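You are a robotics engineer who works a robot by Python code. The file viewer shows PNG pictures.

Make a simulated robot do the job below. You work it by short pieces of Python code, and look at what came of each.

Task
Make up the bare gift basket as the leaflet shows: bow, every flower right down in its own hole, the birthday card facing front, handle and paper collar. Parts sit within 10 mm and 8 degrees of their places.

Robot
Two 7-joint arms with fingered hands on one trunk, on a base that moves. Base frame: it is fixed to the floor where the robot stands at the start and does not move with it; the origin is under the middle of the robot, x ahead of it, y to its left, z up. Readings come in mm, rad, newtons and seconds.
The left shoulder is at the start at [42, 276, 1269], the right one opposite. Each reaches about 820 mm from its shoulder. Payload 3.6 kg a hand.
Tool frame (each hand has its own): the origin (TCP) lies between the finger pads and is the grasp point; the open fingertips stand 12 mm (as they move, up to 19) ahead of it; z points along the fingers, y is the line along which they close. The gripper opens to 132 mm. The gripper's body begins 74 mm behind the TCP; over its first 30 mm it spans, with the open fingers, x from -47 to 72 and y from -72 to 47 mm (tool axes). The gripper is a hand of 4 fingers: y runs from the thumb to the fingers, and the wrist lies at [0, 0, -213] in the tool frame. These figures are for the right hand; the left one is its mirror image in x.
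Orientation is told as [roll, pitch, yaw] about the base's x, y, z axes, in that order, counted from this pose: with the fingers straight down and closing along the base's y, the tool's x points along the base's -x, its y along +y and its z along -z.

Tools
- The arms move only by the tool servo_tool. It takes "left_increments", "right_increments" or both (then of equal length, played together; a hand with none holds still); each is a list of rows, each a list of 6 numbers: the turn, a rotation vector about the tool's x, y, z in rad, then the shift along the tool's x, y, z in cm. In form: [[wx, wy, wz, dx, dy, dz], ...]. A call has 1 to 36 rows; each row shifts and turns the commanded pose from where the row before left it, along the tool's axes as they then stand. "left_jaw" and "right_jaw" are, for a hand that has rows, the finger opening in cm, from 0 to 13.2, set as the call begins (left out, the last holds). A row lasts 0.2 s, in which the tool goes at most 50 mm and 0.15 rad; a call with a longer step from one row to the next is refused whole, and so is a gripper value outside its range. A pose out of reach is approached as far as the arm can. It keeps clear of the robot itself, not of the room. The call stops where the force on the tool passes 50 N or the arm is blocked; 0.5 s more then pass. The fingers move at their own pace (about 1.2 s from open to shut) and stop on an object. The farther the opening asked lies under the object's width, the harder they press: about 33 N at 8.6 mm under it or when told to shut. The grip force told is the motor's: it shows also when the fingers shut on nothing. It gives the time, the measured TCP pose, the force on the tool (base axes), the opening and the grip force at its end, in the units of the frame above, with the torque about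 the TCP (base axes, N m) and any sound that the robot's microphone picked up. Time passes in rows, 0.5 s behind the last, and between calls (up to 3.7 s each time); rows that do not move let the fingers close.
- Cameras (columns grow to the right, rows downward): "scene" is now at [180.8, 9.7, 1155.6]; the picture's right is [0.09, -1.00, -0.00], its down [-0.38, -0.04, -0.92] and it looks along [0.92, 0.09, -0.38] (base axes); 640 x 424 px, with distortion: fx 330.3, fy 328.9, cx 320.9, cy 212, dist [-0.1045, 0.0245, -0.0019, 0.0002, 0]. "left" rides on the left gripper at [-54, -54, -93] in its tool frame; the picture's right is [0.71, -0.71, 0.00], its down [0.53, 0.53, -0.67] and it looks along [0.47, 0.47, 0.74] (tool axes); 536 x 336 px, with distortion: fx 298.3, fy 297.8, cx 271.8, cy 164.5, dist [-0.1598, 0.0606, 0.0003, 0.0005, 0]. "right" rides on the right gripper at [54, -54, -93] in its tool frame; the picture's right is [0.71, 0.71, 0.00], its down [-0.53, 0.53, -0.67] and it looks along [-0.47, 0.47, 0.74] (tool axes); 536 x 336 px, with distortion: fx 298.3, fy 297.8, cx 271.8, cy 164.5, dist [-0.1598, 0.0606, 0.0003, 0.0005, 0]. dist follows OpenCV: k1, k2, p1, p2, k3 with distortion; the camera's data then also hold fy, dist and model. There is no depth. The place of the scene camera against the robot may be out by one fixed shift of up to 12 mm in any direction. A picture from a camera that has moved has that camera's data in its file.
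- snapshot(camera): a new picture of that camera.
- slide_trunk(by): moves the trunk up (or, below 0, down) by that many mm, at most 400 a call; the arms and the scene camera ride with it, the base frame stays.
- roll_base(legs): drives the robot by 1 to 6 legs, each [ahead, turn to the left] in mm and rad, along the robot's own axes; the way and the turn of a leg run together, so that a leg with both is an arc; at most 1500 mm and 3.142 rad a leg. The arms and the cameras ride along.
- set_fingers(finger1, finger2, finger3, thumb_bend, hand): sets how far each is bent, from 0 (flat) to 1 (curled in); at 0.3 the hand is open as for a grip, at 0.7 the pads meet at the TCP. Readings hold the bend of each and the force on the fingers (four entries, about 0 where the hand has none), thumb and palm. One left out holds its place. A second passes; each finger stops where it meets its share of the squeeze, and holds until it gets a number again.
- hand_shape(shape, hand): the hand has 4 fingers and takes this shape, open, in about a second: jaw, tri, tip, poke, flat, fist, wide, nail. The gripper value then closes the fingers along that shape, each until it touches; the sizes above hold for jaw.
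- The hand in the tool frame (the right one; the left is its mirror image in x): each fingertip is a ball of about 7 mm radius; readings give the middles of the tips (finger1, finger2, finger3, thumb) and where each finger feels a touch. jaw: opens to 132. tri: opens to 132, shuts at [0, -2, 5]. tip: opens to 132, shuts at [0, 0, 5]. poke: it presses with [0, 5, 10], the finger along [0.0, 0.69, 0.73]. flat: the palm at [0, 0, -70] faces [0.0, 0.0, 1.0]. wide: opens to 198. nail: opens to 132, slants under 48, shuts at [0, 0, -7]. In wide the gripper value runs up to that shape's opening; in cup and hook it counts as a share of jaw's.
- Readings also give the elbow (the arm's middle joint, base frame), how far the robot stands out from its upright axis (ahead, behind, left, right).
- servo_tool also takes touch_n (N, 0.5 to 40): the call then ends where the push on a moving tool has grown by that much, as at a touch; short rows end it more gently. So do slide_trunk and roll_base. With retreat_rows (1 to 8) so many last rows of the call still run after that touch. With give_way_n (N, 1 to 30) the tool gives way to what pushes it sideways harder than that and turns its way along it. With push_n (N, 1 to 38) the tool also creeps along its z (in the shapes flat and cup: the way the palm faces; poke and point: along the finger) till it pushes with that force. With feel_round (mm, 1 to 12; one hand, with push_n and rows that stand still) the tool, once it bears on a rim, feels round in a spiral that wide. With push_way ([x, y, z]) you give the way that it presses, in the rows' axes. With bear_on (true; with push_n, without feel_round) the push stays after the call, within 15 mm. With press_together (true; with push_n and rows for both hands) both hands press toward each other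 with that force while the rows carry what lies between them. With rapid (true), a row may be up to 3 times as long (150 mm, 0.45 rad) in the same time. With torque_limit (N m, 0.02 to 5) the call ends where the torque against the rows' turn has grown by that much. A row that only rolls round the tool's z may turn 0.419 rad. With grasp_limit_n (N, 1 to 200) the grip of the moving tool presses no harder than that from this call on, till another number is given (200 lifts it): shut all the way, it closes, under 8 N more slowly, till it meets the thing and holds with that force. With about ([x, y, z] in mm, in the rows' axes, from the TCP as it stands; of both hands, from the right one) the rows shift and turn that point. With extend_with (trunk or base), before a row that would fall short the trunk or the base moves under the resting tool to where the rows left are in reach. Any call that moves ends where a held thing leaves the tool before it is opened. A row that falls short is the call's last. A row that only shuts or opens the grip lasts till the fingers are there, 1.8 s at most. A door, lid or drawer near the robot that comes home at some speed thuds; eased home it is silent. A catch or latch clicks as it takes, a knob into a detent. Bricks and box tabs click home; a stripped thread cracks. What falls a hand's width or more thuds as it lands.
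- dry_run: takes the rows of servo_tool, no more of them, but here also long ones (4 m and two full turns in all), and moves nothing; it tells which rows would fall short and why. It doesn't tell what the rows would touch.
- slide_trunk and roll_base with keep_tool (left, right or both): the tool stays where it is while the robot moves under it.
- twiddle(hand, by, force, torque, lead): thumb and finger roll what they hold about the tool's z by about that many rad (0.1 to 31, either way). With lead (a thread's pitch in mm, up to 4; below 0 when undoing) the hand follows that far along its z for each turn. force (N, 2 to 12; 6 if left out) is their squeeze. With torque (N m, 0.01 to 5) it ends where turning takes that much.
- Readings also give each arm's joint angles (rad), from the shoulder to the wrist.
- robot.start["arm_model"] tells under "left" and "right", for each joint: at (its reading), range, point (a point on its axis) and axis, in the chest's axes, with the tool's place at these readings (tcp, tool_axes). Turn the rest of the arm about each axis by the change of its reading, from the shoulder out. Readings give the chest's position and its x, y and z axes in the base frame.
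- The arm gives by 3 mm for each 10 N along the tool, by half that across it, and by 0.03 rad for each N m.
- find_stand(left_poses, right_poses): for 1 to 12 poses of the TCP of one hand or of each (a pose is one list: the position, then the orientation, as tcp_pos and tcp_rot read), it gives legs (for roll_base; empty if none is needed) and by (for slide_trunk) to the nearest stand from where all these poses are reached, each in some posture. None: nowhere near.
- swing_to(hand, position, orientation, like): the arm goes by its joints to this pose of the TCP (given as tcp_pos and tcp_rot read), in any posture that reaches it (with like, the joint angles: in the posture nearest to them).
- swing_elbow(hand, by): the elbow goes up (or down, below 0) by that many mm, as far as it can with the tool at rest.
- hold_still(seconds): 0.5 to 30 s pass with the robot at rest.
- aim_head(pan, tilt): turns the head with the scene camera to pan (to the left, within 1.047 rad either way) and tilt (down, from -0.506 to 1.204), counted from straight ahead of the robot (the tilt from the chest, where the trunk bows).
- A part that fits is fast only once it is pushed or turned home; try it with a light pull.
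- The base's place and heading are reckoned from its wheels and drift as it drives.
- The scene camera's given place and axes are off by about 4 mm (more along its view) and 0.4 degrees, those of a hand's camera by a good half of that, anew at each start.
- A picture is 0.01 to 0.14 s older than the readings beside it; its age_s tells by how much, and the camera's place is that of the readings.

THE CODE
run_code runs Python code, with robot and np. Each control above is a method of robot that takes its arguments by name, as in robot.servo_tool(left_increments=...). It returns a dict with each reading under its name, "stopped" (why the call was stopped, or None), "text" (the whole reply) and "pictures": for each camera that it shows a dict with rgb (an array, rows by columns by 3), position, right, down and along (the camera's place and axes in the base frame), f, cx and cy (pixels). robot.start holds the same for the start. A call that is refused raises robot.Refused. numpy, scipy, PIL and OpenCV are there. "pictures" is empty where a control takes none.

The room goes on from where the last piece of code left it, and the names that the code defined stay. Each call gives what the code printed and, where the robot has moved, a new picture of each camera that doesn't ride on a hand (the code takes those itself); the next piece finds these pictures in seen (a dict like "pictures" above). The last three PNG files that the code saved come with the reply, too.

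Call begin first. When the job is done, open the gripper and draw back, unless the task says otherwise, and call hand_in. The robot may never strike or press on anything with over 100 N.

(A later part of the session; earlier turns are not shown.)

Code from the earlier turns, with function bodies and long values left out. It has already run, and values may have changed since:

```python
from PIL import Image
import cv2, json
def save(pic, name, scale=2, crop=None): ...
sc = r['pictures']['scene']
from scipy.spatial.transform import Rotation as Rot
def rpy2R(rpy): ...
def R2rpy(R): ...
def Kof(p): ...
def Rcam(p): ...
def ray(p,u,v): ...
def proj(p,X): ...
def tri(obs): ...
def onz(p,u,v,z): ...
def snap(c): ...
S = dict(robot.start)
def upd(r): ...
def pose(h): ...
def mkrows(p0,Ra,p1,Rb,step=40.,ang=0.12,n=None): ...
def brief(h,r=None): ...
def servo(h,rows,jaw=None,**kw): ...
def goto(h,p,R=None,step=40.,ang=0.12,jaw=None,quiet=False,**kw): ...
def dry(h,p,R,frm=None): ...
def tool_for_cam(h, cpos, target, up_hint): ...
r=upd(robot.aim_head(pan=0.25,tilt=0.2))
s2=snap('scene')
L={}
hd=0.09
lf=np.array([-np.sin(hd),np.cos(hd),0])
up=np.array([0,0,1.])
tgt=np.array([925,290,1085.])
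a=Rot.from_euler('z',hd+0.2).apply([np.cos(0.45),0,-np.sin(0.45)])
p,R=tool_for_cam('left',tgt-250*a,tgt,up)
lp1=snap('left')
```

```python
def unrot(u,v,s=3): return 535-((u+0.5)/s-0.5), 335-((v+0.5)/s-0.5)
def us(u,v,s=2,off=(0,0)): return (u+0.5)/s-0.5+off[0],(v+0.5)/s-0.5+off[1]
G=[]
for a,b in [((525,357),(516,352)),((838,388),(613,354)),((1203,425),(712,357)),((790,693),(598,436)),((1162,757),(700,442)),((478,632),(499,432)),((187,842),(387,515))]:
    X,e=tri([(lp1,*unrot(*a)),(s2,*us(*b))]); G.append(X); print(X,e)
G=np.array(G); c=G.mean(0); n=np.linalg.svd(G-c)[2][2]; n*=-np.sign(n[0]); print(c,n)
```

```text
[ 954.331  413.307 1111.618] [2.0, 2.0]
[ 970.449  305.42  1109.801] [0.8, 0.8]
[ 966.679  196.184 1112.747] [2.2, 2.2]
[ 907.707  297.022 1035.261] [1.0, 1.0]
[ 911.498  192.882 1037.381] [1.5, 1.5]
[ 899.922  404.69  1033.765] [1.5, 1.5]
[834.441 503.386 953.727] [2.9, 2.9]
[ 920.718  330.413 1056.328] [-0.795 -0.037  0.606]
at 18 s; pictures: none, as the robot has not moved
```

```python
Lc=c.copy(); Ln=np.array([-0.793,-0.071,0.606]); Ln/=np.linalg.norm(Ln)
Lr=-lf; Ld=np.cross(-Ln,Lr); Ld/=np.linalg.norm(Ld); print(Ld)
def tips(h,p,R): return np.array(S[h+'_fingertips'])@R.T+p
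def rect(pic,center,w=220,hh=180,s=5):
    xs=(np.arange(w*s)/s-w/2); ys=(np.arange(hh*s)/s-hh/2)
    X=center+xs[None,:,None]*Lr+ys[:,None,None]*Ld
    uv=proj(pic,X.reshape(-1,3)).reshape(hh*s,w*s,2).astype(np.float32)
    return cv2.remap(np.asarray(pic['rgb']),uv[...,0],uv[...,1],cv2.INTER_CUBIC)
O=np.array([920.,300,1056]); O=O-Ln*((O-Lc)@Ln)
LP={}
def view(name,du,dv,dist=170,pitch=0.5,yaw=0.3):
    tgt=O+du*Lr+dv*Ld
    a=Rot.from_euler('z',hd+yaw).apply([np.cos(pitch),0,-np.sin(pitch)])
    p,R=tool_for_cam('left',tgt-dist*a,tgt,up)
    T=tips('left',p,R); cl=((T-Lc)@Ln).min()
    print(name,p.round(),'clear',cl.round(),T.round().tolist())
    return p,R,tgt,cl
for nm,du,dv in [('a',140,-110),('b',140,-20),('c',120,50),('d',-100,-100),('e',-100,-20),('f',0,50)]:
    p,R,t,cl=view(nm,du,dv,190); dry('left',p,R)
```

```text
[-0.603 -0.054 -0.796]
a [ 943.  144. 1171.] clear 24.0 [[902.0, 47.0, 1163.0], [1030.0, 101.0, 1212.0], [974.0, 237.0, 1213.0], [843.0, 184.0, 1165.0]]
left hand would fall short: row 1, 2 (row 1: joint 7 at its end (1 is at the shoulder); short by 89.0 mm and 0.035 rad; no clear posture reaches the last pose from here; it does with the base 200.0 mm ahead and 0.0 to the left; with extend_with the robot looks for a place from which the rows are in reach)
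left fingertips at the last pose, as now bent (base frame): [[902.0, 46.0, 1163.0], [1030.0, 99.0, 1211.0], [974.0, 235.0, 1211.0], [844.0, 182.0, 1163.0]]
b [ 889.  139. 1100.] clear 24.0 [[847.0, 42.0, 1092.0], [976.0, 96.0, 1141.0], [920.0, 232.0, 1141.0], [789.0, 179.0, 1093.0]]
left hand would fall short: row 1, 2 (row 1: joint 7 at its end (1 is at the shoulder); short by 70.0 mm and 0.035 rad; no clear posture reaches the last pose from here; it does with the base 200.0 mm ahead and 0.0 to the left; with extend_with the robot looks for a place from which the rows are in reach)
left fingertips at the last pose, as now bent (base frame): [[847.0, 41.0, 1091.0], [976.0, 94.0, 1140.0], [919.0, 230.0, 1140.0], [790.0, 177.0, 1092.0]]
c [ 845.  155. 1044.] clear 24.0 [[803.0, 58.0, 1036.0], [932.0, 112.0, 1085.0], [876.0, 248.0, 1086.0], [745.0, 195.0, 1038.0]]
left hand would fall short: row 1, 2 (row 1: joint 7 at its end (1 is at the shoulder); short by 33.0 mm and 0.017 rad; no clear posture reaches the last pose from here; it does with the base 100.0 mm ahead and 0.0 to the left; it does with the tool turned by [-0.175, -0.471, -0.122] rad about the base axes; with extend_with the robot looks for a place from which the rows are in reach)
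left fingertips at the last pose, as now bent (base frame): [[803.0, 57.0, 1036.0], [932.0, 110.0, 1084.0], [875.0, 246.0, 1084.0], [746.0, 193.0, 1036.0]]
d [ 915.  383. 1163.] clear 24.0 [[874.0, 286.0, 1155.0], [1003.0, 339.0, 1205.0], [947.0, 475.0, 1205.0], [816.0, 422.0, 1157.0]]
left hand would fall short: row 1, 2 (row 1: joint 7 at its end (1 is at the shoulder); short by 80.0 mm and 0.035 rad; no clear posture reaches the last pose from here; it does with the base 200.0 mm ahead and 0.0 to the left; with extend_with the robot looks for a place from which the rows are in reach)
left fingertips at the last pose, as now bent (base frame): [[874.0, 284.0, 1155.0], [1002.0, 338.0, 1203.0], [946.0, 474.0, 1203.0], [816.0, 421.0, 1155.0]]
e [ 867.  378. 1100.] clear 24.0 [[826.0, 281.0, 1092.0], [955.0, 335.0, 1141.0], [898.0, 471.0, 1141.0], [768.0, 418.0, 1093.0]]
left hand would fall short: row 1 (row 1: joint 7 at its end (1 is at the shoulder); short by 136.0 mm and 0.052 rad; no clear posture reaches the last pose from here; it does with the base 100.0 mm ahead and 0.0 to the left; it does with the tool turned by [0.192, -0.489, 0.0] rad about the base axes; with extend_with the robot looks for a place from which the rows are in reach)
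left fingertips at the last pose, as now bent (base frame): [[825.0, 280.0, 1091.0], [954.0, 333.0, 1139.0], [897.0, 469.0, 1139.0], [768.0, 416.0, 1091.0]]
f [ 834.  275. 1044.] clear 24.0 [[792.0, 178.0, 1036.0], [921.0, 231.0, 1085.0], [865.0, 367.0, 1086.0], [734.0, 314.0, 1038.0]]
left hand would fall short: row 1 (row 1: joint 7 at its end (1 is at the shoulder); short by 89.0 mm and 0.052 rad; another posture of the arm reaches the last pose; with extend_with the robot looks for a place from which the rows are in reach)
left fingertips at the last pose, as now bent (base frame): [[792.0, 176.0, 1035.0], [921.0, 230.0, 1084.0], [864.0, 365.0, 1084.0], [735.0, 312.0, 1036.0]]
at 18 s; pictures: scene
```

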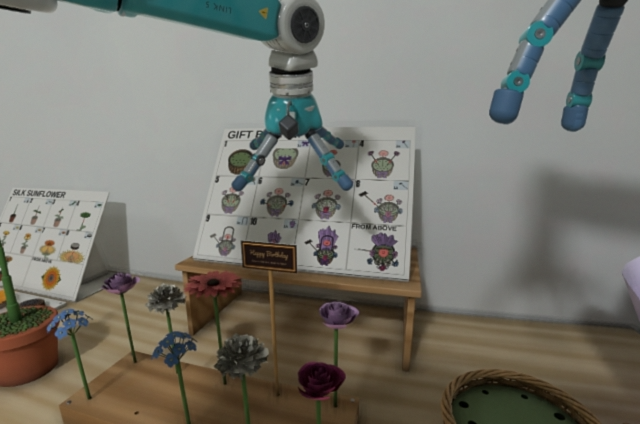

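```python
from scipy.optimize import least_squares
AM=robot.start['arm_model']
def chest():
    A=np.array(S['chest axes']).T; u,s,vt=np.linalg.svd(A); return np.array(S['chest position'],float),u@vt
def rotm(a,t):
    K=np.array([[0,-a[2],a[1]],[a[2],0,-a[0]],[-a[1],a[0],0]]); return np.eye(3)+np.sin(t)*K+(1-np.cos(t))*K@K
KM={}
for h in ('left','right'):
    m=AM[h]; ax=np.array(m['axis']); ax/=np.linalg.norm(ax,axis=1)[:,None]
    T=np.array(m['tool_axes']).T; u,s,vt=np.linalg.svd(T)
    KM[h]=dict(at=np.array(m['at']),rg=np.array(m['range']),pt=np.array(m['point']),ax=ax,tcp=np.array(m['tcp']),T=u@vt)
def fk(h,q,ch=None,full=False):
    m=KM[h]; cp,cR=ch or chest(); R=cR.copy(); t=cp.copy(); P=[];A=[]
    for i in range(7):
        P.append(R@m['pt'][i]+t); A.append(R@m['ax'][i])
        Ri=rotm(m['ax'][i],q[i]-m['at'][i]); t=t+R@(m['pt'][i]-Ri@m['pt'][i]); R=R@Ri
    if full: return R@m['tcp']+t,R@m['T'],np.array(P),np.array(A)
    return R@m['tcp']+t,R@m['T']
def logR(R):
    return Rot.from_matrix(R).as_rotvec()
def ik(h,p,R,q0,ch=None,it=60,margin=0.05,center=0.0):
    m=KM[h]; q=np.array(q0,float); lo=m['rg'][:,0]+margin; hi=m['rg'][:,1]-margin; q=np.clip(q,lo,hi); ch=ch or chest()
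    for k in range(it):
        pp,RR,P,A=fk(h,q,ch,True)
        e=np.r_[(p-pp)/300,logR(R@RR.T)]
        if np.linalg.norm(e)<1e-4 and (center==0 or k>25): break
        J=np.vstack([np.cross(A,pp-P).T/300,A.T])
        n=np.linalg.norm(e); es=e*min(1,0.4/n) if n>0 else e
        free=np.ones(7,bool)
        for _ in range(3):
            Jf=J*free; Ji=Jf.T@np.linalg.inv(Jf@Jf.T+1e-3*np.eye(6)); dq=Ji@es
            if center and k<22:
                x=(2*q-lo-hi)/(hi-lo); dq+=(np.eye(7)-Ji@Jf)@(-center*x**5*free)
            bad=((q+dq<lo)|(q+dq>hi))&free&((q<=lo+1e-6)|(q>=hi-1e-6))
            if not bad.any(): break
            free&=~bad
        q=np.clip(q+dq,lo,hi)
    pp,RR=fk(h,q,ch); return q,np.linalg.norm(p-pp),np.linalg.norm(logR(R@RR.T))
def jq(h): return np.array(S[h+'_joint angles'],float)
def jmargin(h,q): rg=KM[h]['rg']; return np.minimum(q-rg[:,0],rg[:,1]-q)
for h in ('left','right'):
    p,R,P,A=fk(h,jq(h),full=True); p1,R1=pose(h); print(p-p1,logR(R@R1.T),P[3],S[h+'_elbow'],P[5])
for nm,du,dv in [('a',140,-110),('b',140,-20),('c',120,50),('d',-100,-100),('e',-100,-20),('f',0,50)]:
  for pitch in (0.2,0.35):
    tgt=O+du*Lr+dv*Ld
    a=Rot.from_euler('z',hd+0.3).apply([np.cos(pitch),0,-np.sin(pitch)])
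    p,R=tool_for_cam('left',tgt-200*a,tgt,up); T=tips('left',p,R)
    print(nm,pitch,p.round(),((T-Lc)@Ln).min().round(),ik('left',p,R,jq('left')))
```

```text
[-0.975  0.43  -0.105] [-0.001 -0.001  0.003] [ 464.974  354.071 1336.847] [463.5, 352.9, 1338.1] [ 729.268  235.981 1340.27 ]
[-1.653  0.181  1.271] [ 0.001 -0.002 -0.001] [ 480.353 -339.635 1427.169] [480.5, -342.7, 1426.0] [ 563.899  -62.449 1426.577]
a 0.2 [ 928.  138. 1154.] 47.0 (array([ 1.748, -0.351, -1.54 ,  0.085, -1.514,  1.206, -2.952]), np.float64(305.1798477290615), np.float64(0.32720027684109654))
a 0.35 [ 931.  139. 1165.] 41.0 (array([ 1.761,  0.049, -0.452,  0.085, -2.797,  1.147, -2.952]), np.float64(77.76645358683862), np.float64(0.35028112424437025))
b 0.2 [ 874.  133. 1082.] 47.0 (array([ 1.69 ,  0.007, -1.741,  0.226, -1.609,  1.045, -2.952]), np.float64(13.883327584006537), np.float64(0.028580704158645498))
b 0.35 [ 877.  134. 1093.] 41.0 (array([ 1.718,  0.109, -1.664,  0.363, -1.574,  1.13 , -2.952]), np.float64(30.623310986316447), np.float64(0.07004027102282093))
c 0.2 [ 830.  149. 1026.] 47.0 (array([ 1.633,  0.231, -1.723,  0.754, -1.853,  1.055, -2.587]), np.float64(0.018689599770481815), np.float64(2.7427021273837838e-05))
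c 0.35 [ 832.  150. 1038.] 41.0 (array([ 1.628,  0.117, -1.615,  0.413, -1.662,  1.137, -2.925]), np.float64(0.004422836883956456), np.float64(9.403470967761207e-06))
d 0.2 [ 901.  377. 1146.] 47.0 (array([ 1.891,  0.696, -1.989,  0.63 , -1.359,  0.778, -2.952]), np.float64(131.44775103274876), np.float64(0.39942971929254295))
d 0.35 [ 903.  378. 1157.] 41.0 (array([ 1.904,  0.804, -2.349,  0.616, -1.029,  0.935, -2.952]), np.float64(206.7943826178643), np.float64(0.5839616394088346))
e 0.2 [ 853.  372. 1082.] 47.0 (array([ 1.68 ,  0.675, -1.892,  0.871, -1.574,  0.852, -2.952]), np.float64(0.9633400492695267), np.float64(0.0034522178994730876))
e 0.35 [ 855.  373. 1093.] 41.0 (array([ 1.279,  0.867, -0.777,  0.794, -2.392,  1.447, -2.952]), np.float64(231.60298789195113), np.float64(0.5891932415206508))
f 0.2 [ 819.  269. 1026.] 47.0 (array([ 1.596,  0.584, -1.743,  1.092, -1.924,  0.983, -2.565]), np.float64(0.0009703469110576232), np.float64(2.462603202380145e-06))
f 0.35 [ 822.  270. 1038.] 41.0 (array([ 1.588,  0.537, -1.647,  0.896, -1.713,  1.075, -2.841]), np.float64(0.02037302688729903), np.float64(3.0286754581553083e-05))
at 18 s; pictures: none, as the robot has not moved
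```

```python
def lview(du,dv,dist,pitch,yaw):
    tgt=O+du*Lr+dv*Ld
    a=Rot.from_euler('z',hd+yaw).apply([np.cos(pitch),0,-np.sin(pitch)])
    p,R=tool_for_cam('left',tgt-dist*a,tgt,up); T=tips('left',p,R)
    print(p.round(),'cam',(tgt-dist*a).round(),((T-Lc)@Ln).min().round(),T.round().tolist(),ik('left',p,R,jq('left')))
    return p,R,tgt
p,R,t=lview(150,0,225,0.35,0.35)
goto('left',p+[0,0,40],R); goto('left',p,R)
LP['b']=snap('left'); Image.fromarray(rect(LP['b'],t,240,200,5)).save('a.png')
p,R,t=lview(140,65,195,0.42,0.35)
goto('left',p,R)
LP['c']=snap('left'); Image.fromarray(rect(LP['c'],t-30*Lr,240,200,5)).save('b.png')
```

```text
[ 846.  110. 1086.] cam [ 744.   61. 1132.] 61.0 [[811.0, 12.0, 1067.0], [929.0, 68.0, 1136.0], [866.0, 201.0, 1137.0], [746.0, 145.0, 1068.0]] (array([ 1.721, -0.011, -1.628,  0.219, -1.587,  1.198, -2.952]), np.float64(16.166987481548457), np.float64(0.03573775262727011))
  >> left hand out of reach, approached as far as the arm can: row 3 (row 3: joint 7 at its end (1 is at the shoulder); short by 11.0 mm and 0.0 rad)
left at [ 830.9  155.2 1129.9] err [-14.7  45.5   3.8] angerr 2.61 F [0.4, 0.3, 0.4] w 195.9 stop None
  >> left hand out of reach, approached as far as the arm can: row 1 (row 1: joint 7 at its end (1 is at the shoulder); short by 22.0 mm and 0.017 rad)
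left at [ 832.1  147.7 1123.6] err [-13.5  38.   37.5] angerr 1.61 F [0.3, 0.6, 1.0] w 195.9 stop None
[ 832.  129. 1029.] cam [ 734.   81. 1082.] 30.0 [[797.0, 30.0, 1015.0], [919.0, 88.0, 1075.0], [856.0, 221.0, 1076.0], [732.0, 164.0, 1017.0]] (array([ 1.627,  0.02 , -1.633,  0.263, -1.577,  1.166, -2.952]), np.float64(10.96759612324069), np.float64(0.02420292409179972))
  >> left hand out of reach, approached as far as the arm can: row 1 (row 1: joint 7 at its end (1 is at the shoulder); short by 10.0 mm and 0.0 rad)
left at [ 830.3  143.4 1099.9] err [-2.2 14.6 70.9] angerr 2.72 F [-0.6, 0.0, 0.7] w 195.9 stop None
at 20 s; pictures: scene, a.png, b.png
```

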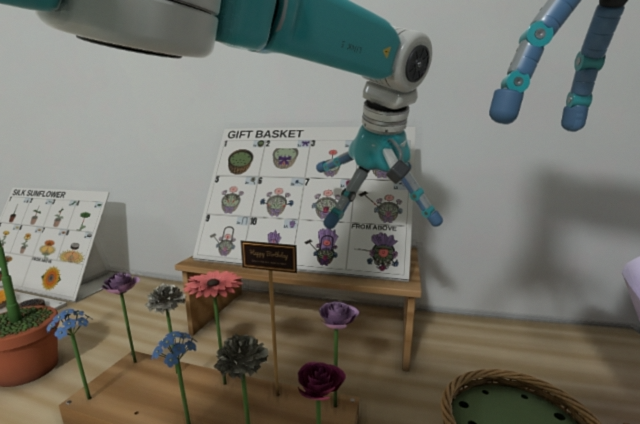

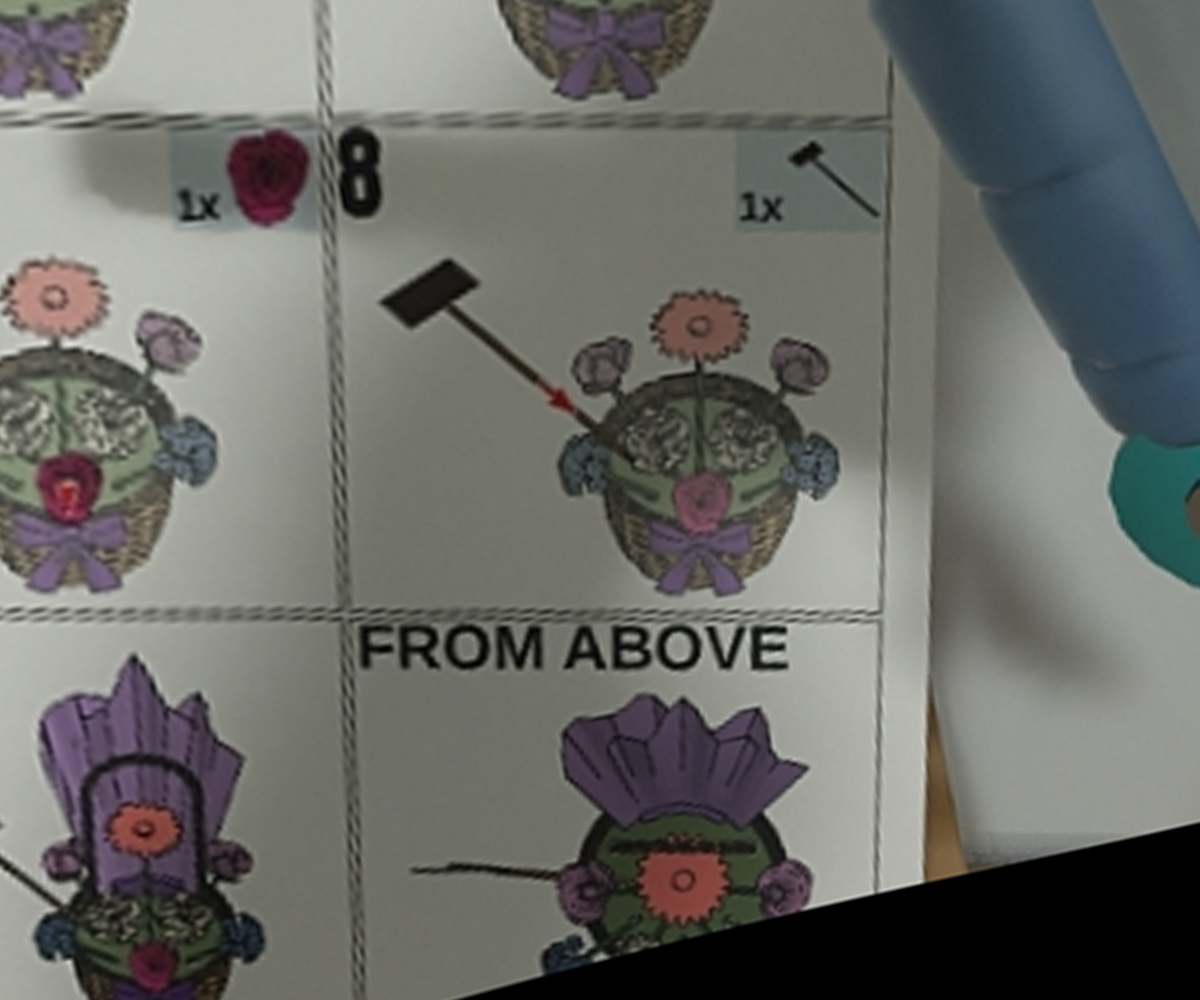

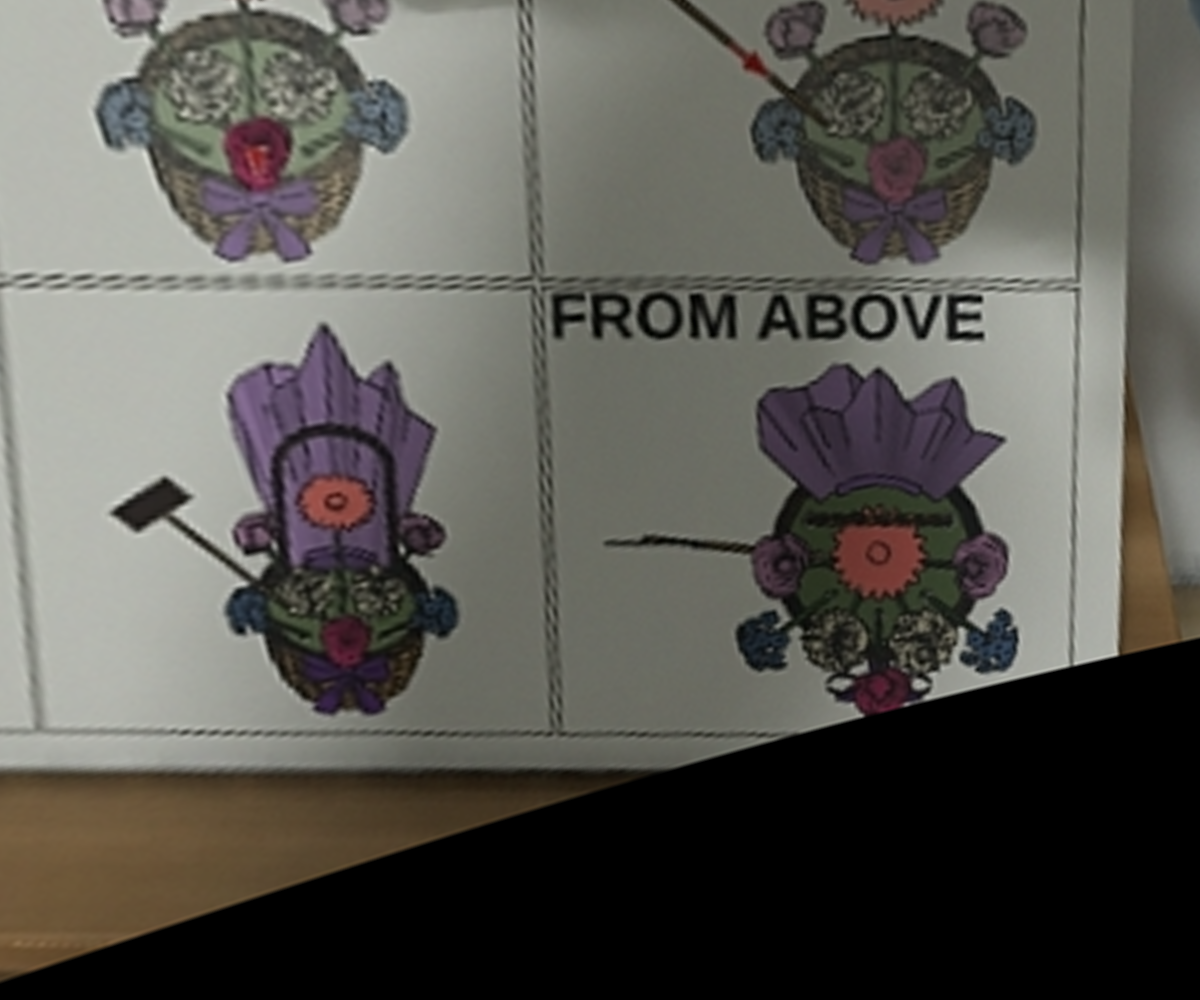

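```python
for yaw in (0.5,0.6):
  for pitch in (0.35,0.45):
    p,R,t=lview(120,70,195,pitch,yaw)
```

```text
[ 831.  138. 1020.] cam [ 738.   75. 1066.] 25.0 [[812.0, 36.0, 1001.0], [920.0, 110.0, 1071.0], [838.0, 232.0, 1071.0], [727.0, 159.0, 1002.0]] (array([ 1.606, -0.054, -1.668,  0.157, -1.637,  1.17 , -2.816]), np.float64(9.948600388370139), np.float64(0.02126774460829942))
[ 833.  140. 1027.] cam [ 745.   79. 1084.] 20.0 [[812.0, 37.0, 1015.0], [926.0, 114.0, 1071.0], [844.0, 236.0, 1072.0], [728.0, 159.0, 1017.0]] (array([ 1.641,  0.069, -1.738,  0.341, -1.446,  1.239, -2.792]), np.float64(31.27516393265217), np.float64(0.03262495020840754))
[ 835.  133. 1020.] cam [ 749.   60. 1066.] 19.0 [[826.0, 29.0, 1001.0], [926.0, 113.0, 1071.0], [833.0, 226.0, 1071.0], [730.0, 142.0, 1002.0]] (array([ 1.694,  0.349, -1.806,  1.039, -1.671,  1.205, -2.214]), np.float64(84.2734966737611), np.float64(0.02408247443921381))
[ 837.  134. 1027.] cam [ 755.   65. 1084.] 15.0 [[827.0, 30.0, 1015.0], [932.0, 117.0, 1071.0], [838.0, 231.0, 1072.0], [731.0, 143.0, 1017.0]] (array([ 1.652, -0.101, -2.066,  0.26 , -1.059,  1.321, -2.825]), np.float64(110.0482112116851), np.float64(0.2311456611349159))
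at 20 s; pictures: none, as the robot has not moved
```

```python
p,R,t=lview(125,65,215,0.38,0.42)
goto('left',[815,143,1090],R)
goto('left',p,R)
LP['c2']=[snap('left') for i in range(1)]
Image.fromarray(rect(LP['c2'][0],t-15*Lr-5*Ld,220,110,7)).save('b.png')
print(jq('left'))
save(np.rot90(LP['c2'][0]['rgb'],2).copy(),'a.png',2)
```

```text
[ 816.  130. 1034.] cam [ 720.   75. 1082.] 46.0 [[788.0, 29.0, 1017.0], [904.0, 95.0, 1082.0], [831.0, 223.0, 1083.0], [714.0, 158.0, 1018.0]] (array([ 1.638,  0.026, -1.627,  0.321, -1.644,  1.207, -2.819]), np.float64(0.009785147773682319), np.float64(2.130670374589058e-05))
left at [ 815.6  142.6 1089.8] err [ 0.6 -0.4 -0.2] angerr 0.37 F [-0.2, -1.1, 1.1] w 195.9 stop None
left at [ 818.3  131.  1033.2] err [ 2.1  1.1 -0.4] angerr 0.37 F [-0.2, 0.5, 0.0] w 195.9 stop None
[ 1.642  0.072 -1.634  0.408 -1.651  1.201 -2.777]
at 22 s; pictures: scene, b.png, a.png
```

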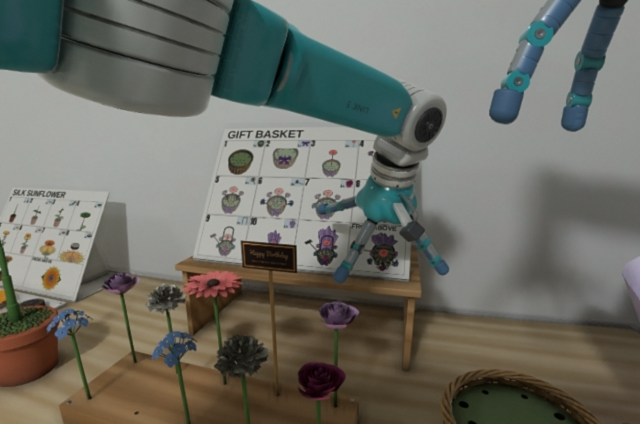

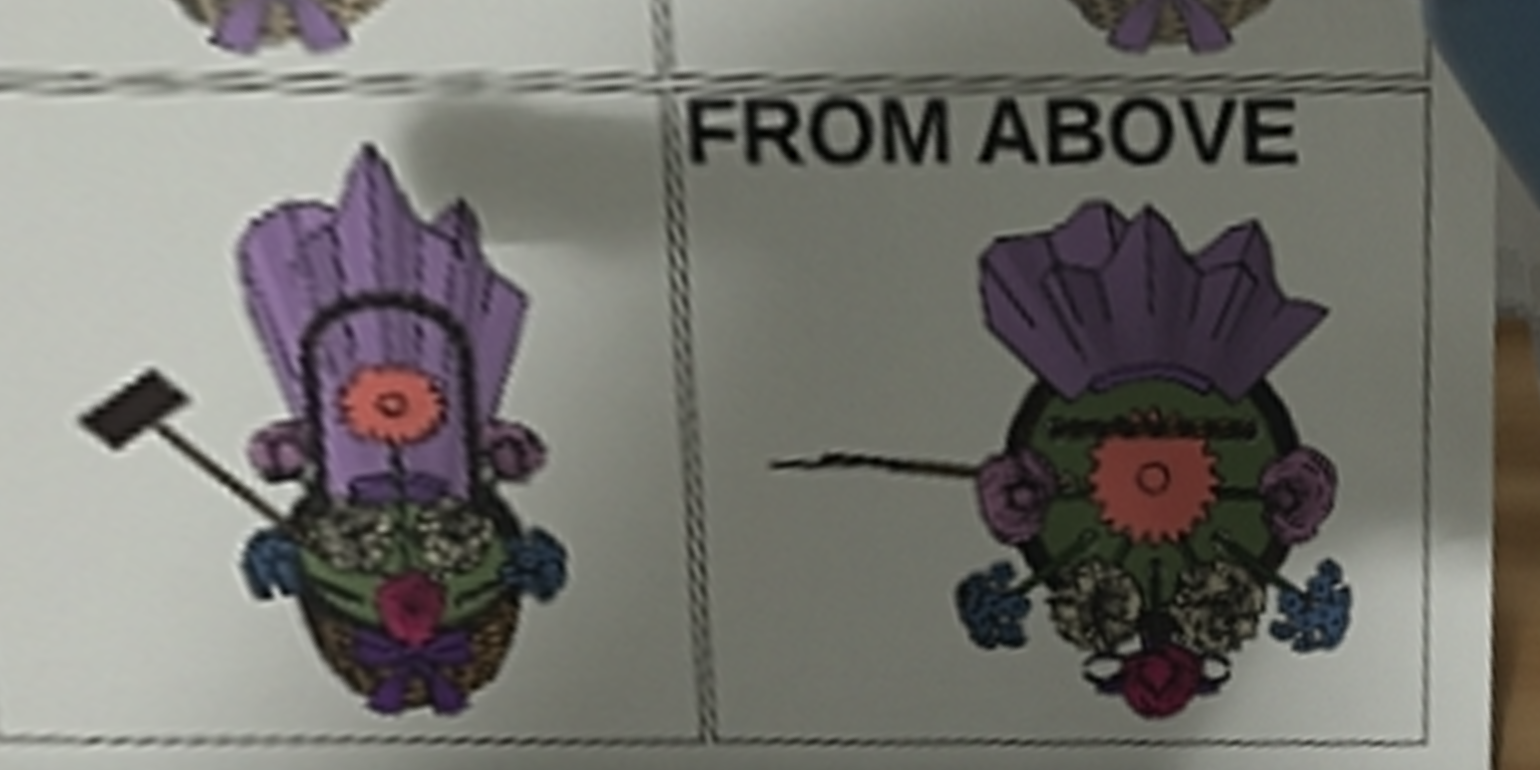

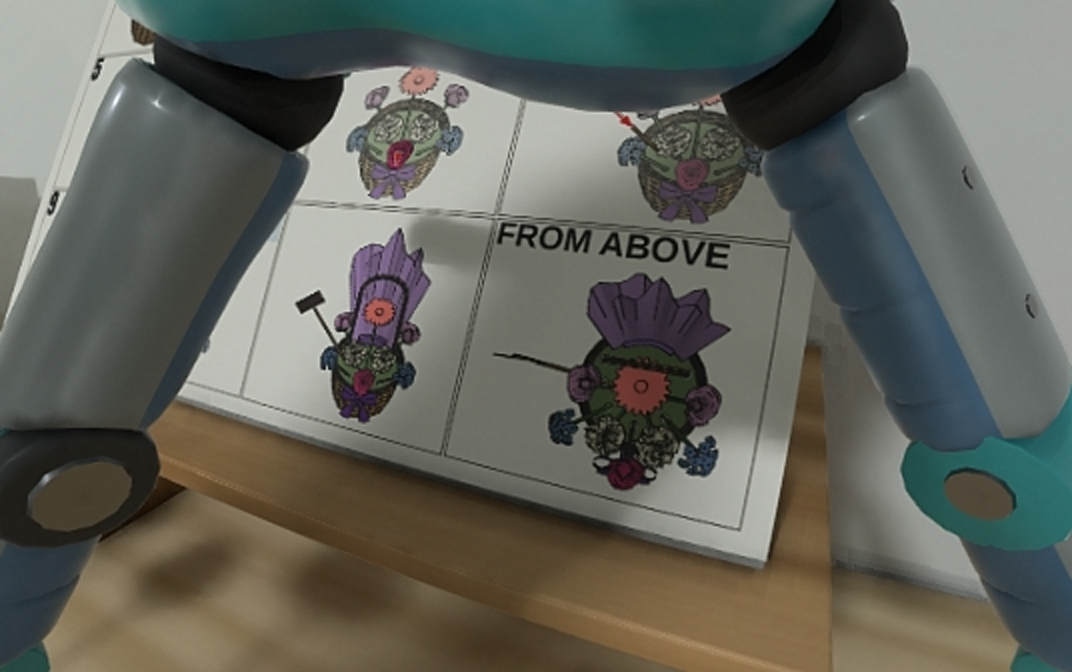

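```python
p0,Ra=pose('left')
p,R,t=lview(130,-75,270,0.25,0.42)
goto('left',[790,135,1100],Ra)
goto('left',p,R)
LP['4']=snap('left'); Image.fromarray(rect(LP['4'],t-35*Lr-20*Ld,240,130,6)).save('a.png')
p,R,t=lview(-70,-50,245,0.3,0.45)
goto('left',p,R)
LP['2']=snap('left'); Image.fromarray(rect(LP['2'],t-35*Lr-10*Ld,240,210,5)).save('b.png')
```

```text
[ 852.  105. 1147.] cam [ 751.   47. 1181.] 98.0 [[826.0, 6.0, 1121.0], [933.0, 66.0, 1203.0], [861.0, 195.0, 1203.0], [752.0, 134.0, 1122.0]] (array([ 1.807, -0.122, -1.67 ,  0.173, -1.559,  1.287, -2.901]), np.float64(70.44841235913955), np.float64(0.1008992574688838))
left at [ 788.5  135.9 1099.5] err [-1.5  0.9 -0.5] angerr 0.0 F [-0.9, 0.1, 0.3] w 195.9 stop None
  >> left hand out of reach, approached as far as the arm can: row 2 (row 2: the arm is stretched; short by 10.0 mm and 0.017 rad)
left at [ 824.7  120.1 1126. ] err [-27.   15.2 -20.9] angerr 3.59 F [0.4, 0.3, 1.0] w 195.9 stop None
[ 843.  312. 1127.] cam [ 745.  252. 1167.] 73.0 [[819.0, 212.0, 1104.0], [928.0, 278.0, 1180.0], [852.0, 404.0, 1180.0], [741.0, 338.0, 1105.0]] (array([ 1.703,  0.53 , -1.64 ,  0.707, -1.651,  1.194, -2.894]), np.float64(0.003032117569647225), np.float64(6.593014013384103e-06))
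left at [ 839.8  310.  1126.5] err [-3.1 -2.2 -0.3] angerr 0.33 F [0.5, 0.4, 0.0] w 195.9 stop None
at 25 s; pictures: scene, a.png, b.png
```

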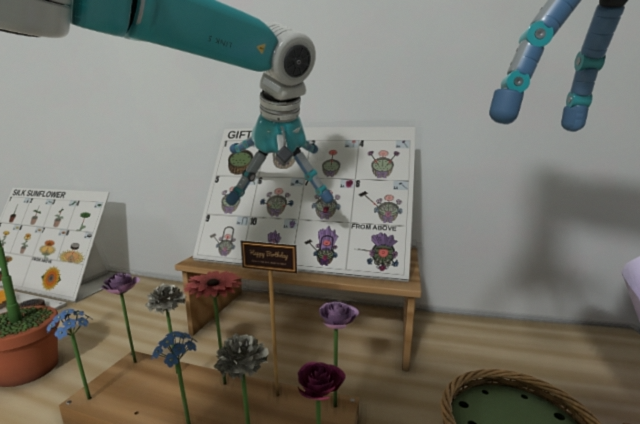

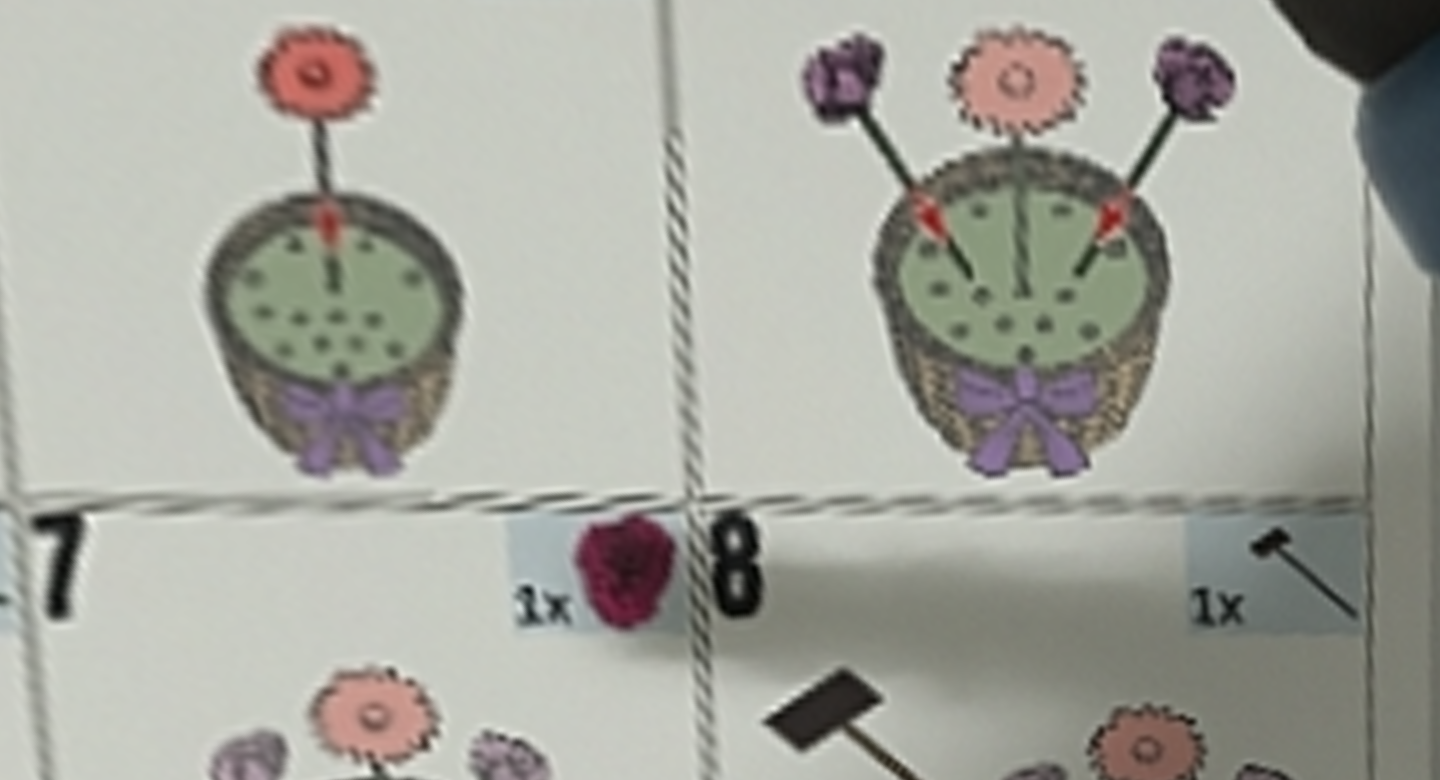

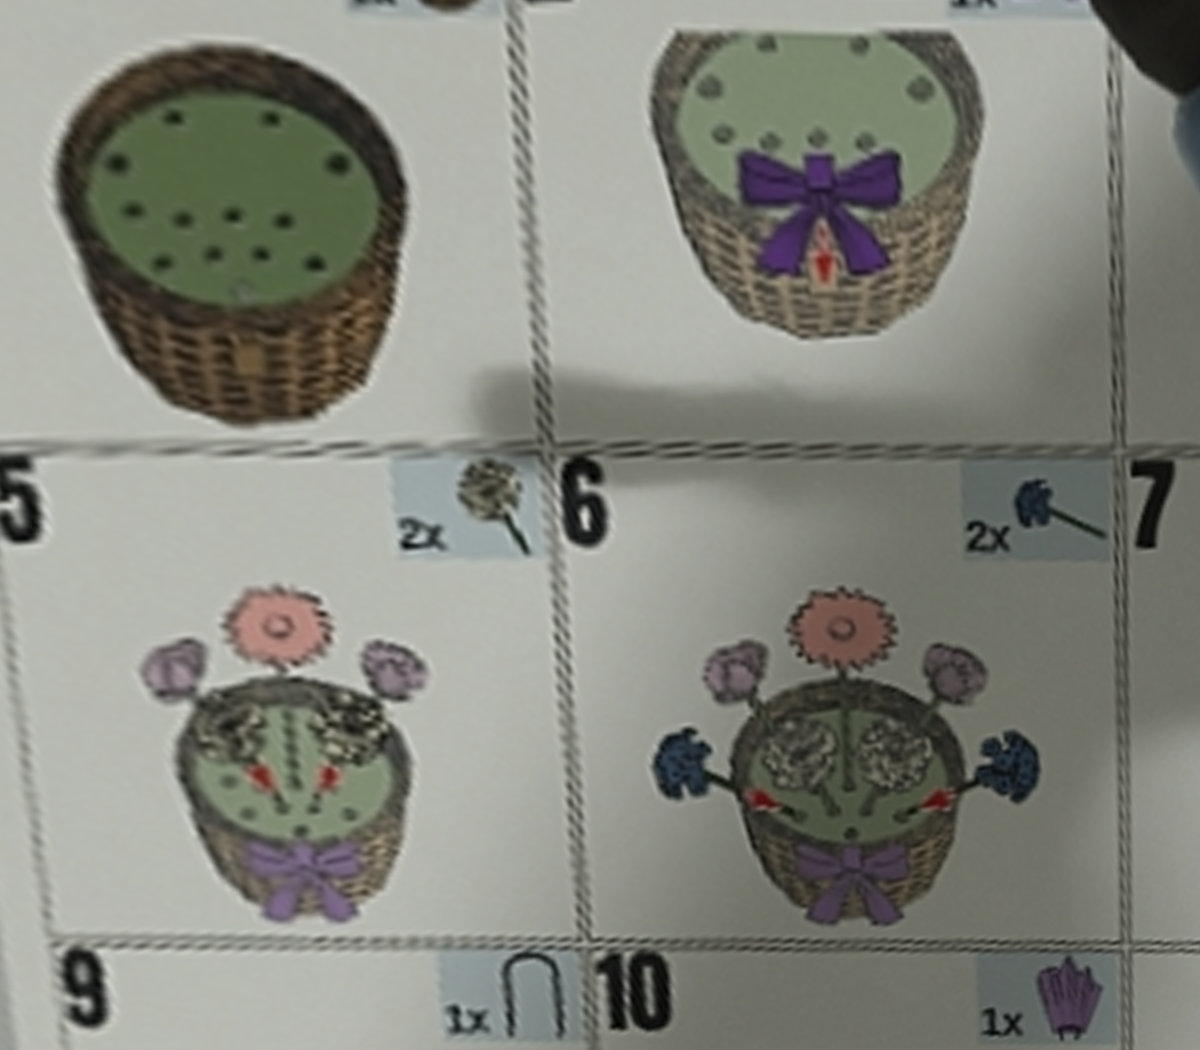

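```python
goto('left',[740,300,1230],rpy2R([0,0,-1.2]))
goto('left',[600,290,1260],rpy2R([0,0,0.09]))
upd(robot.hand_shape(shape='jaw',hand='left'))
r=upd(robot.aim_head(pan=1.0,tilt=0.9)); save(snap('scene'),'a.png',2)
print('stalk top',tri([(s2,0,245),(sc,0,245)]))
print(jq('left'),S['stands out'])
```

```text
left at [ 739.7  302.  1230.3] err [-0.3  2.   0.3] angerr 0.52 F [0.2, 0.7, -0.5] w 195.9 stop None
left at [ 600.5  290.  1260.2] err [0.5 0.  0.2] angerr 0.24 F [0.6, 0.0, -0.6] w 195.9 stop None
stalk top (array([ 391.21 ,  273.228, 1082.501]), [50.2, 50.2])
[ 1.962  1.084 -1.503  1.511 -1.093  1.707 -0.737] [553.0, 260.0, 512.0, 434.0]
at 32 s; pictures: scene, a.png
```

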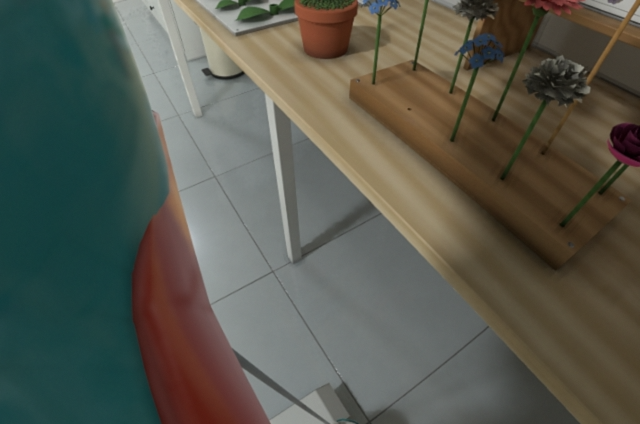

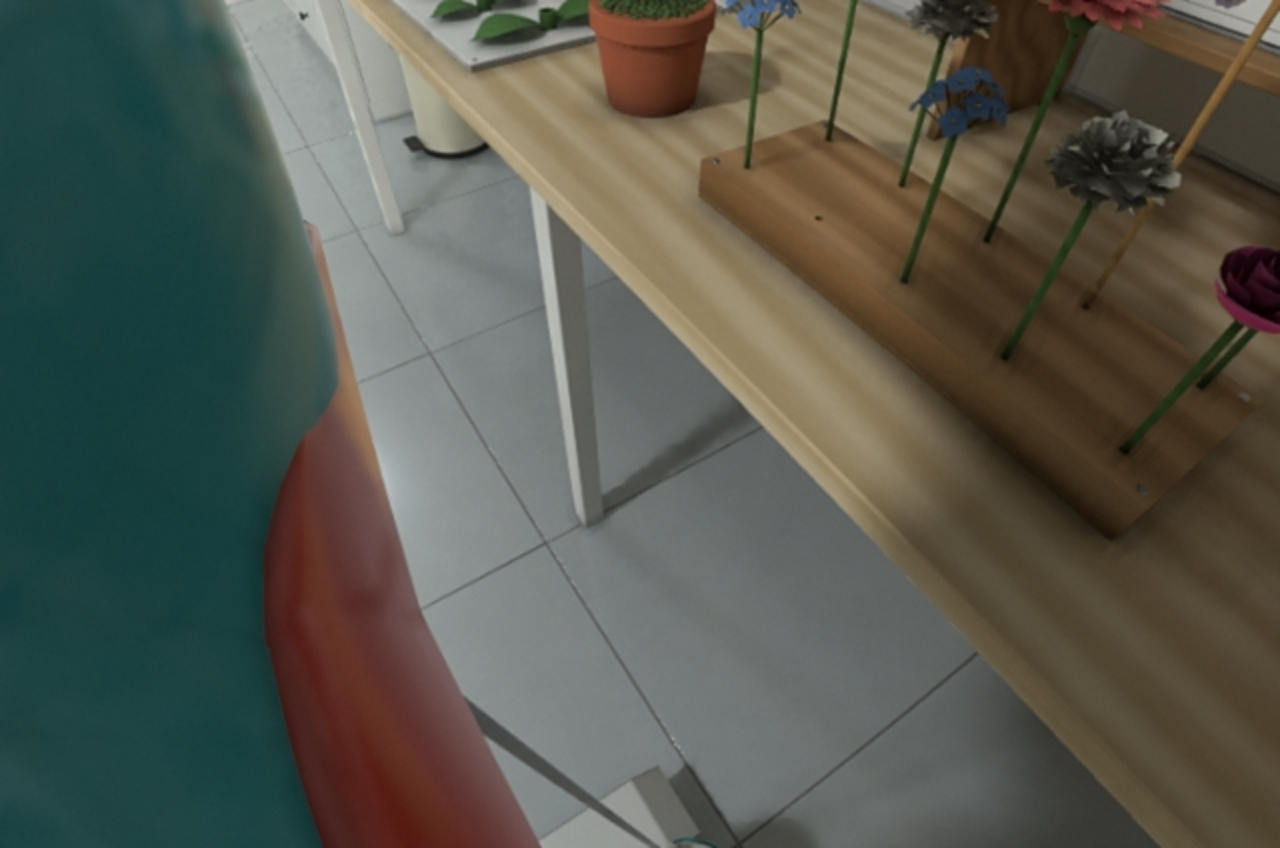

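```python
upd(robot.aim_head(pan=0.0,tilt=0.6))
x,y,th=S['robot x, y, heading']
d=np.array([230-x,170-y]); a=np.arctan2(d[1],d[0])
r=upd(robot.roll_base(legs=[[0,float(a-th)],[float(np.linalg.norm(d)),0],[0,float(0.09-a)]])); print(r['text'])
upd(robot.aim_head(pan=-0.5,tilt=0.6))
s3=snap('scene'); save(s3,'a.png',2)
```

```text
time_s: 41.0
left_tcp_pos: [675.5, 470.8, 1262.2]
left_tcp_rot: [0.0, 0.003, 0.091]
left_wrist_force: [-0.2, -0.2, 0.3]
left_ft_torque: [0.01, -0.03, 0.01]
left_width: 131.8
left_grasp_force: 0.0
left_shape: jaw
left_bend: [0.3, 0.3, 0.3, 0.27]
left_finger forces: [0.0, 0.1, 0.1, 0.0, 0.0, 0.0]
left_fingertips: [[-71.5, -0.8, 5.7], [-0.2, 72.0, 5.1], [71.9, 0.1, 6.0], [0.2, -72.7, 4.1]]
left_joint angles: [1.962, 1.086, -1.499, 1.511, -1.093, 1.71, -0.737]
left_elbow: [452.9, 640.7, 1422.2]
right_tcp_pos: [640.8, 117.9, 1213.9]
right_tcp_rot: [0.0, 0.0, 0.092]
right_wrist_force: [-0.8, -0.1, -0.3]
right_ft_torque: [0.01, -0.03, 0.0]
right_width: 132.1
right_grasp_force: 0.1
right_shape: jaw
right_bend: [0.3, 0.3, 0.3, 0.3]
right_finger forces: [0.1, 0.0, 0.0, 0.0, 0.0, 0.0]
right_fingertips: [[71.7, 0.4, 5.3], [-0.2, 72.3, 4.7], [-72.3, 0.7, 5.7], [0.1, -72.4, 5.2]]
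right_joint angles: [1.99, 0.846, -1.47, 1.745, -1.07, 1.522, 2.847]
right_elbow: [558.0, -159.8, 1430.2]
trunk travel left (down, up): [-526.0, 150.0]
robot x, y, heading: [228.9, 185.4, 0.09]
stands out: [552.0, 250.0, 512.0, 434.0]
chest position: [229.6, 183.2, 1248.8]
chest axes: [[0.9958, 0.0913, -0.0064], [-0.0913, 0.9958, -0.0002], [0.0063, 0.0008, 1.0]]
head pan, tilt: [0.0, 0.6]
at 42 s; pictures: scene, a.png
```

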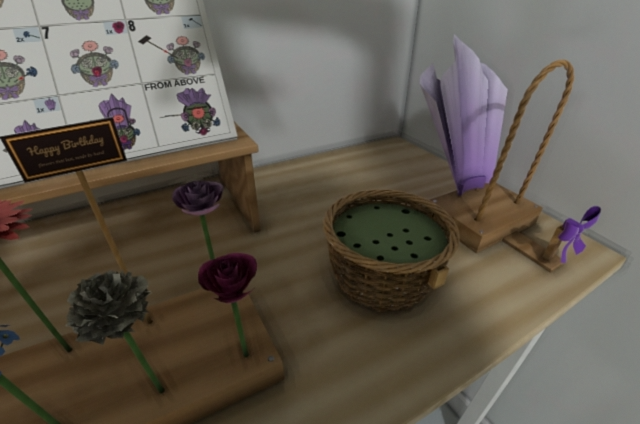

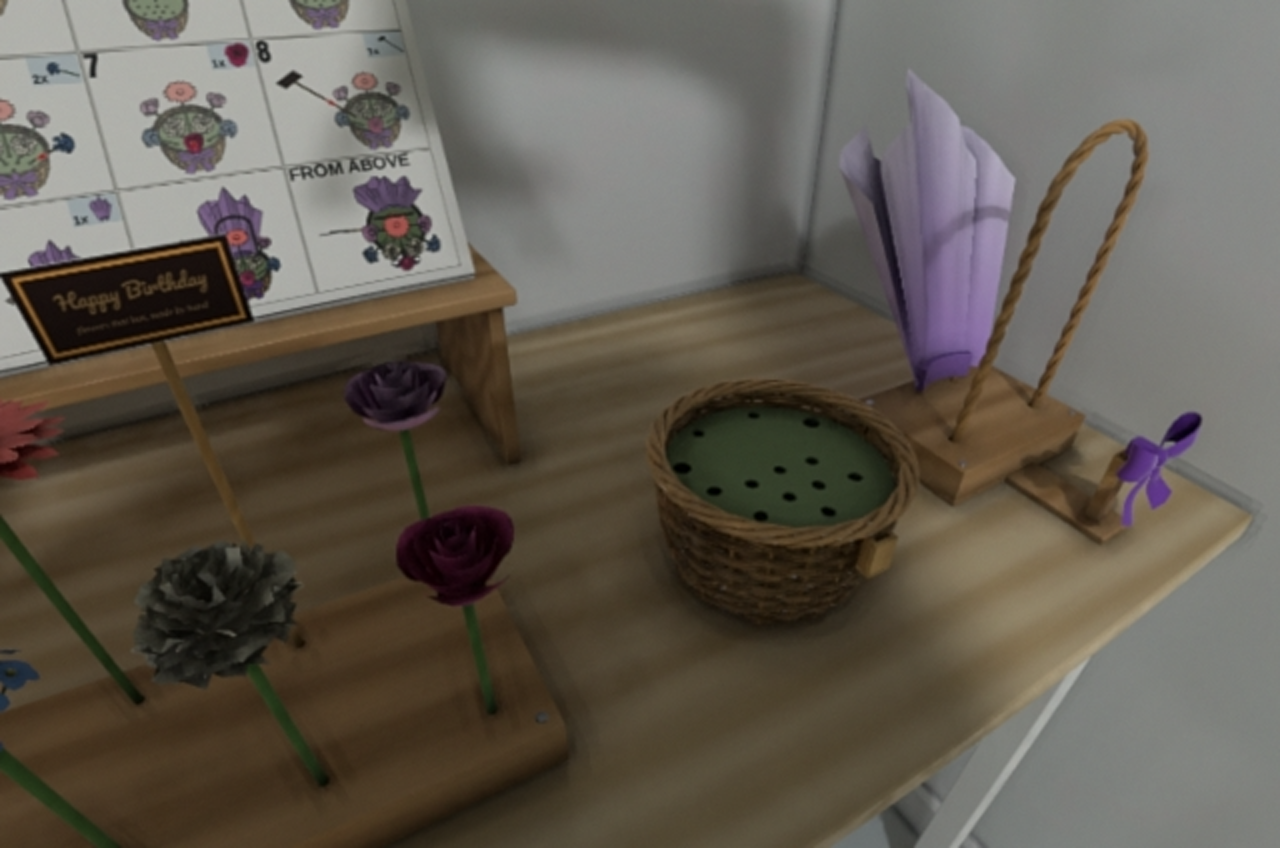

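```python
goto('right',[560,120,1190],rpy2R([0,0,0.09]))
upd(robot.aim_head(pan=-0.45,tilt=-0.3))
ims=[]
for jaw in (6,3,0.5):
    servo('right',[[0]*6]*3,jaw)
    p=snap('scene'); ims.append(p['rgb'][60:400,190:450]); print(jaw,S['right_width'],S['right_fingertips'],S['right_bend'])
    if jaw==6: rim=snap('right')
save(np.hstack(ims),'a.png',2)
ims=[]
for sh in ('tri','tip','nail'):
    upd(robot.hand_shape(shape=sh,hand='right')); servo('right',[[0]*6]*6,0.5)
    p=snap('scene'); ims.append(p['rgb'][60:400,190:450]); print(sh,S['right_width'],S['right_fingertips'],S['right_bend'])
save(np.hstack(ims),'b.png',2); save(rim,'c.png',2)
upd(robot.hand_shape(shape='jaw',hand='right'))
```

```text
right at [ 559.5  120.2 1192.6] err [-0.5  0.2  2.6] angerr 0.16 F [-0.4, 0.8, -0.1] w 132.1 stop None
6 59.7 [[35.7, -0.2, 5.4], [-0.1, 36.4, 4.5], [-36.5, -0.1, 5.1], [0.1, -36.9, 4.8]] [0.52, 0.52, 0.52, 0.52]
3 30.0 [[22.3, -0.7, 4.1], [-0.6, 21.6, 5.0], [-22.0, 0.2, 5.4], [-0.3, -21.6, 4.9]] [0.61, 0.61, 0.61, 0.61]
0.5 5.1 [[7.4, -0.7, 4.6], [-0.4, 10.1, 5.4], [-8.2, -0.1, 4.7], [0.4, -8.6, 6.0]] [0.69, 0.68, 0.69, 0.68]
tri 4.9 [[8.8, 0.1, 5.3], [0.4, 8.8, 5.1], [-8.6, -0.5, 5.6], [0.3, -8.8, 4.5]] [0.68, 0.68, 0.68, 0.68]
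tip 4.7 [[94.3, 0.1, -8.4], [0.1, 9.6, 4.7], [-95.2, 0.3, -9.3], [0.1, -8.7, 5.5]] [0.06, 0.68, 0.06, 0.69]
nail 5.3 [[93.1, 0.5, -6.8], [0.2, 9.1, -7.5], [-92.9, 0.1, -6.1], [-0.1, -8.8, -6.0]] [0.08, 0.74, 0.08, 0.62]
at 67 s; pictures: scene, a.png, b.png, c.png
```

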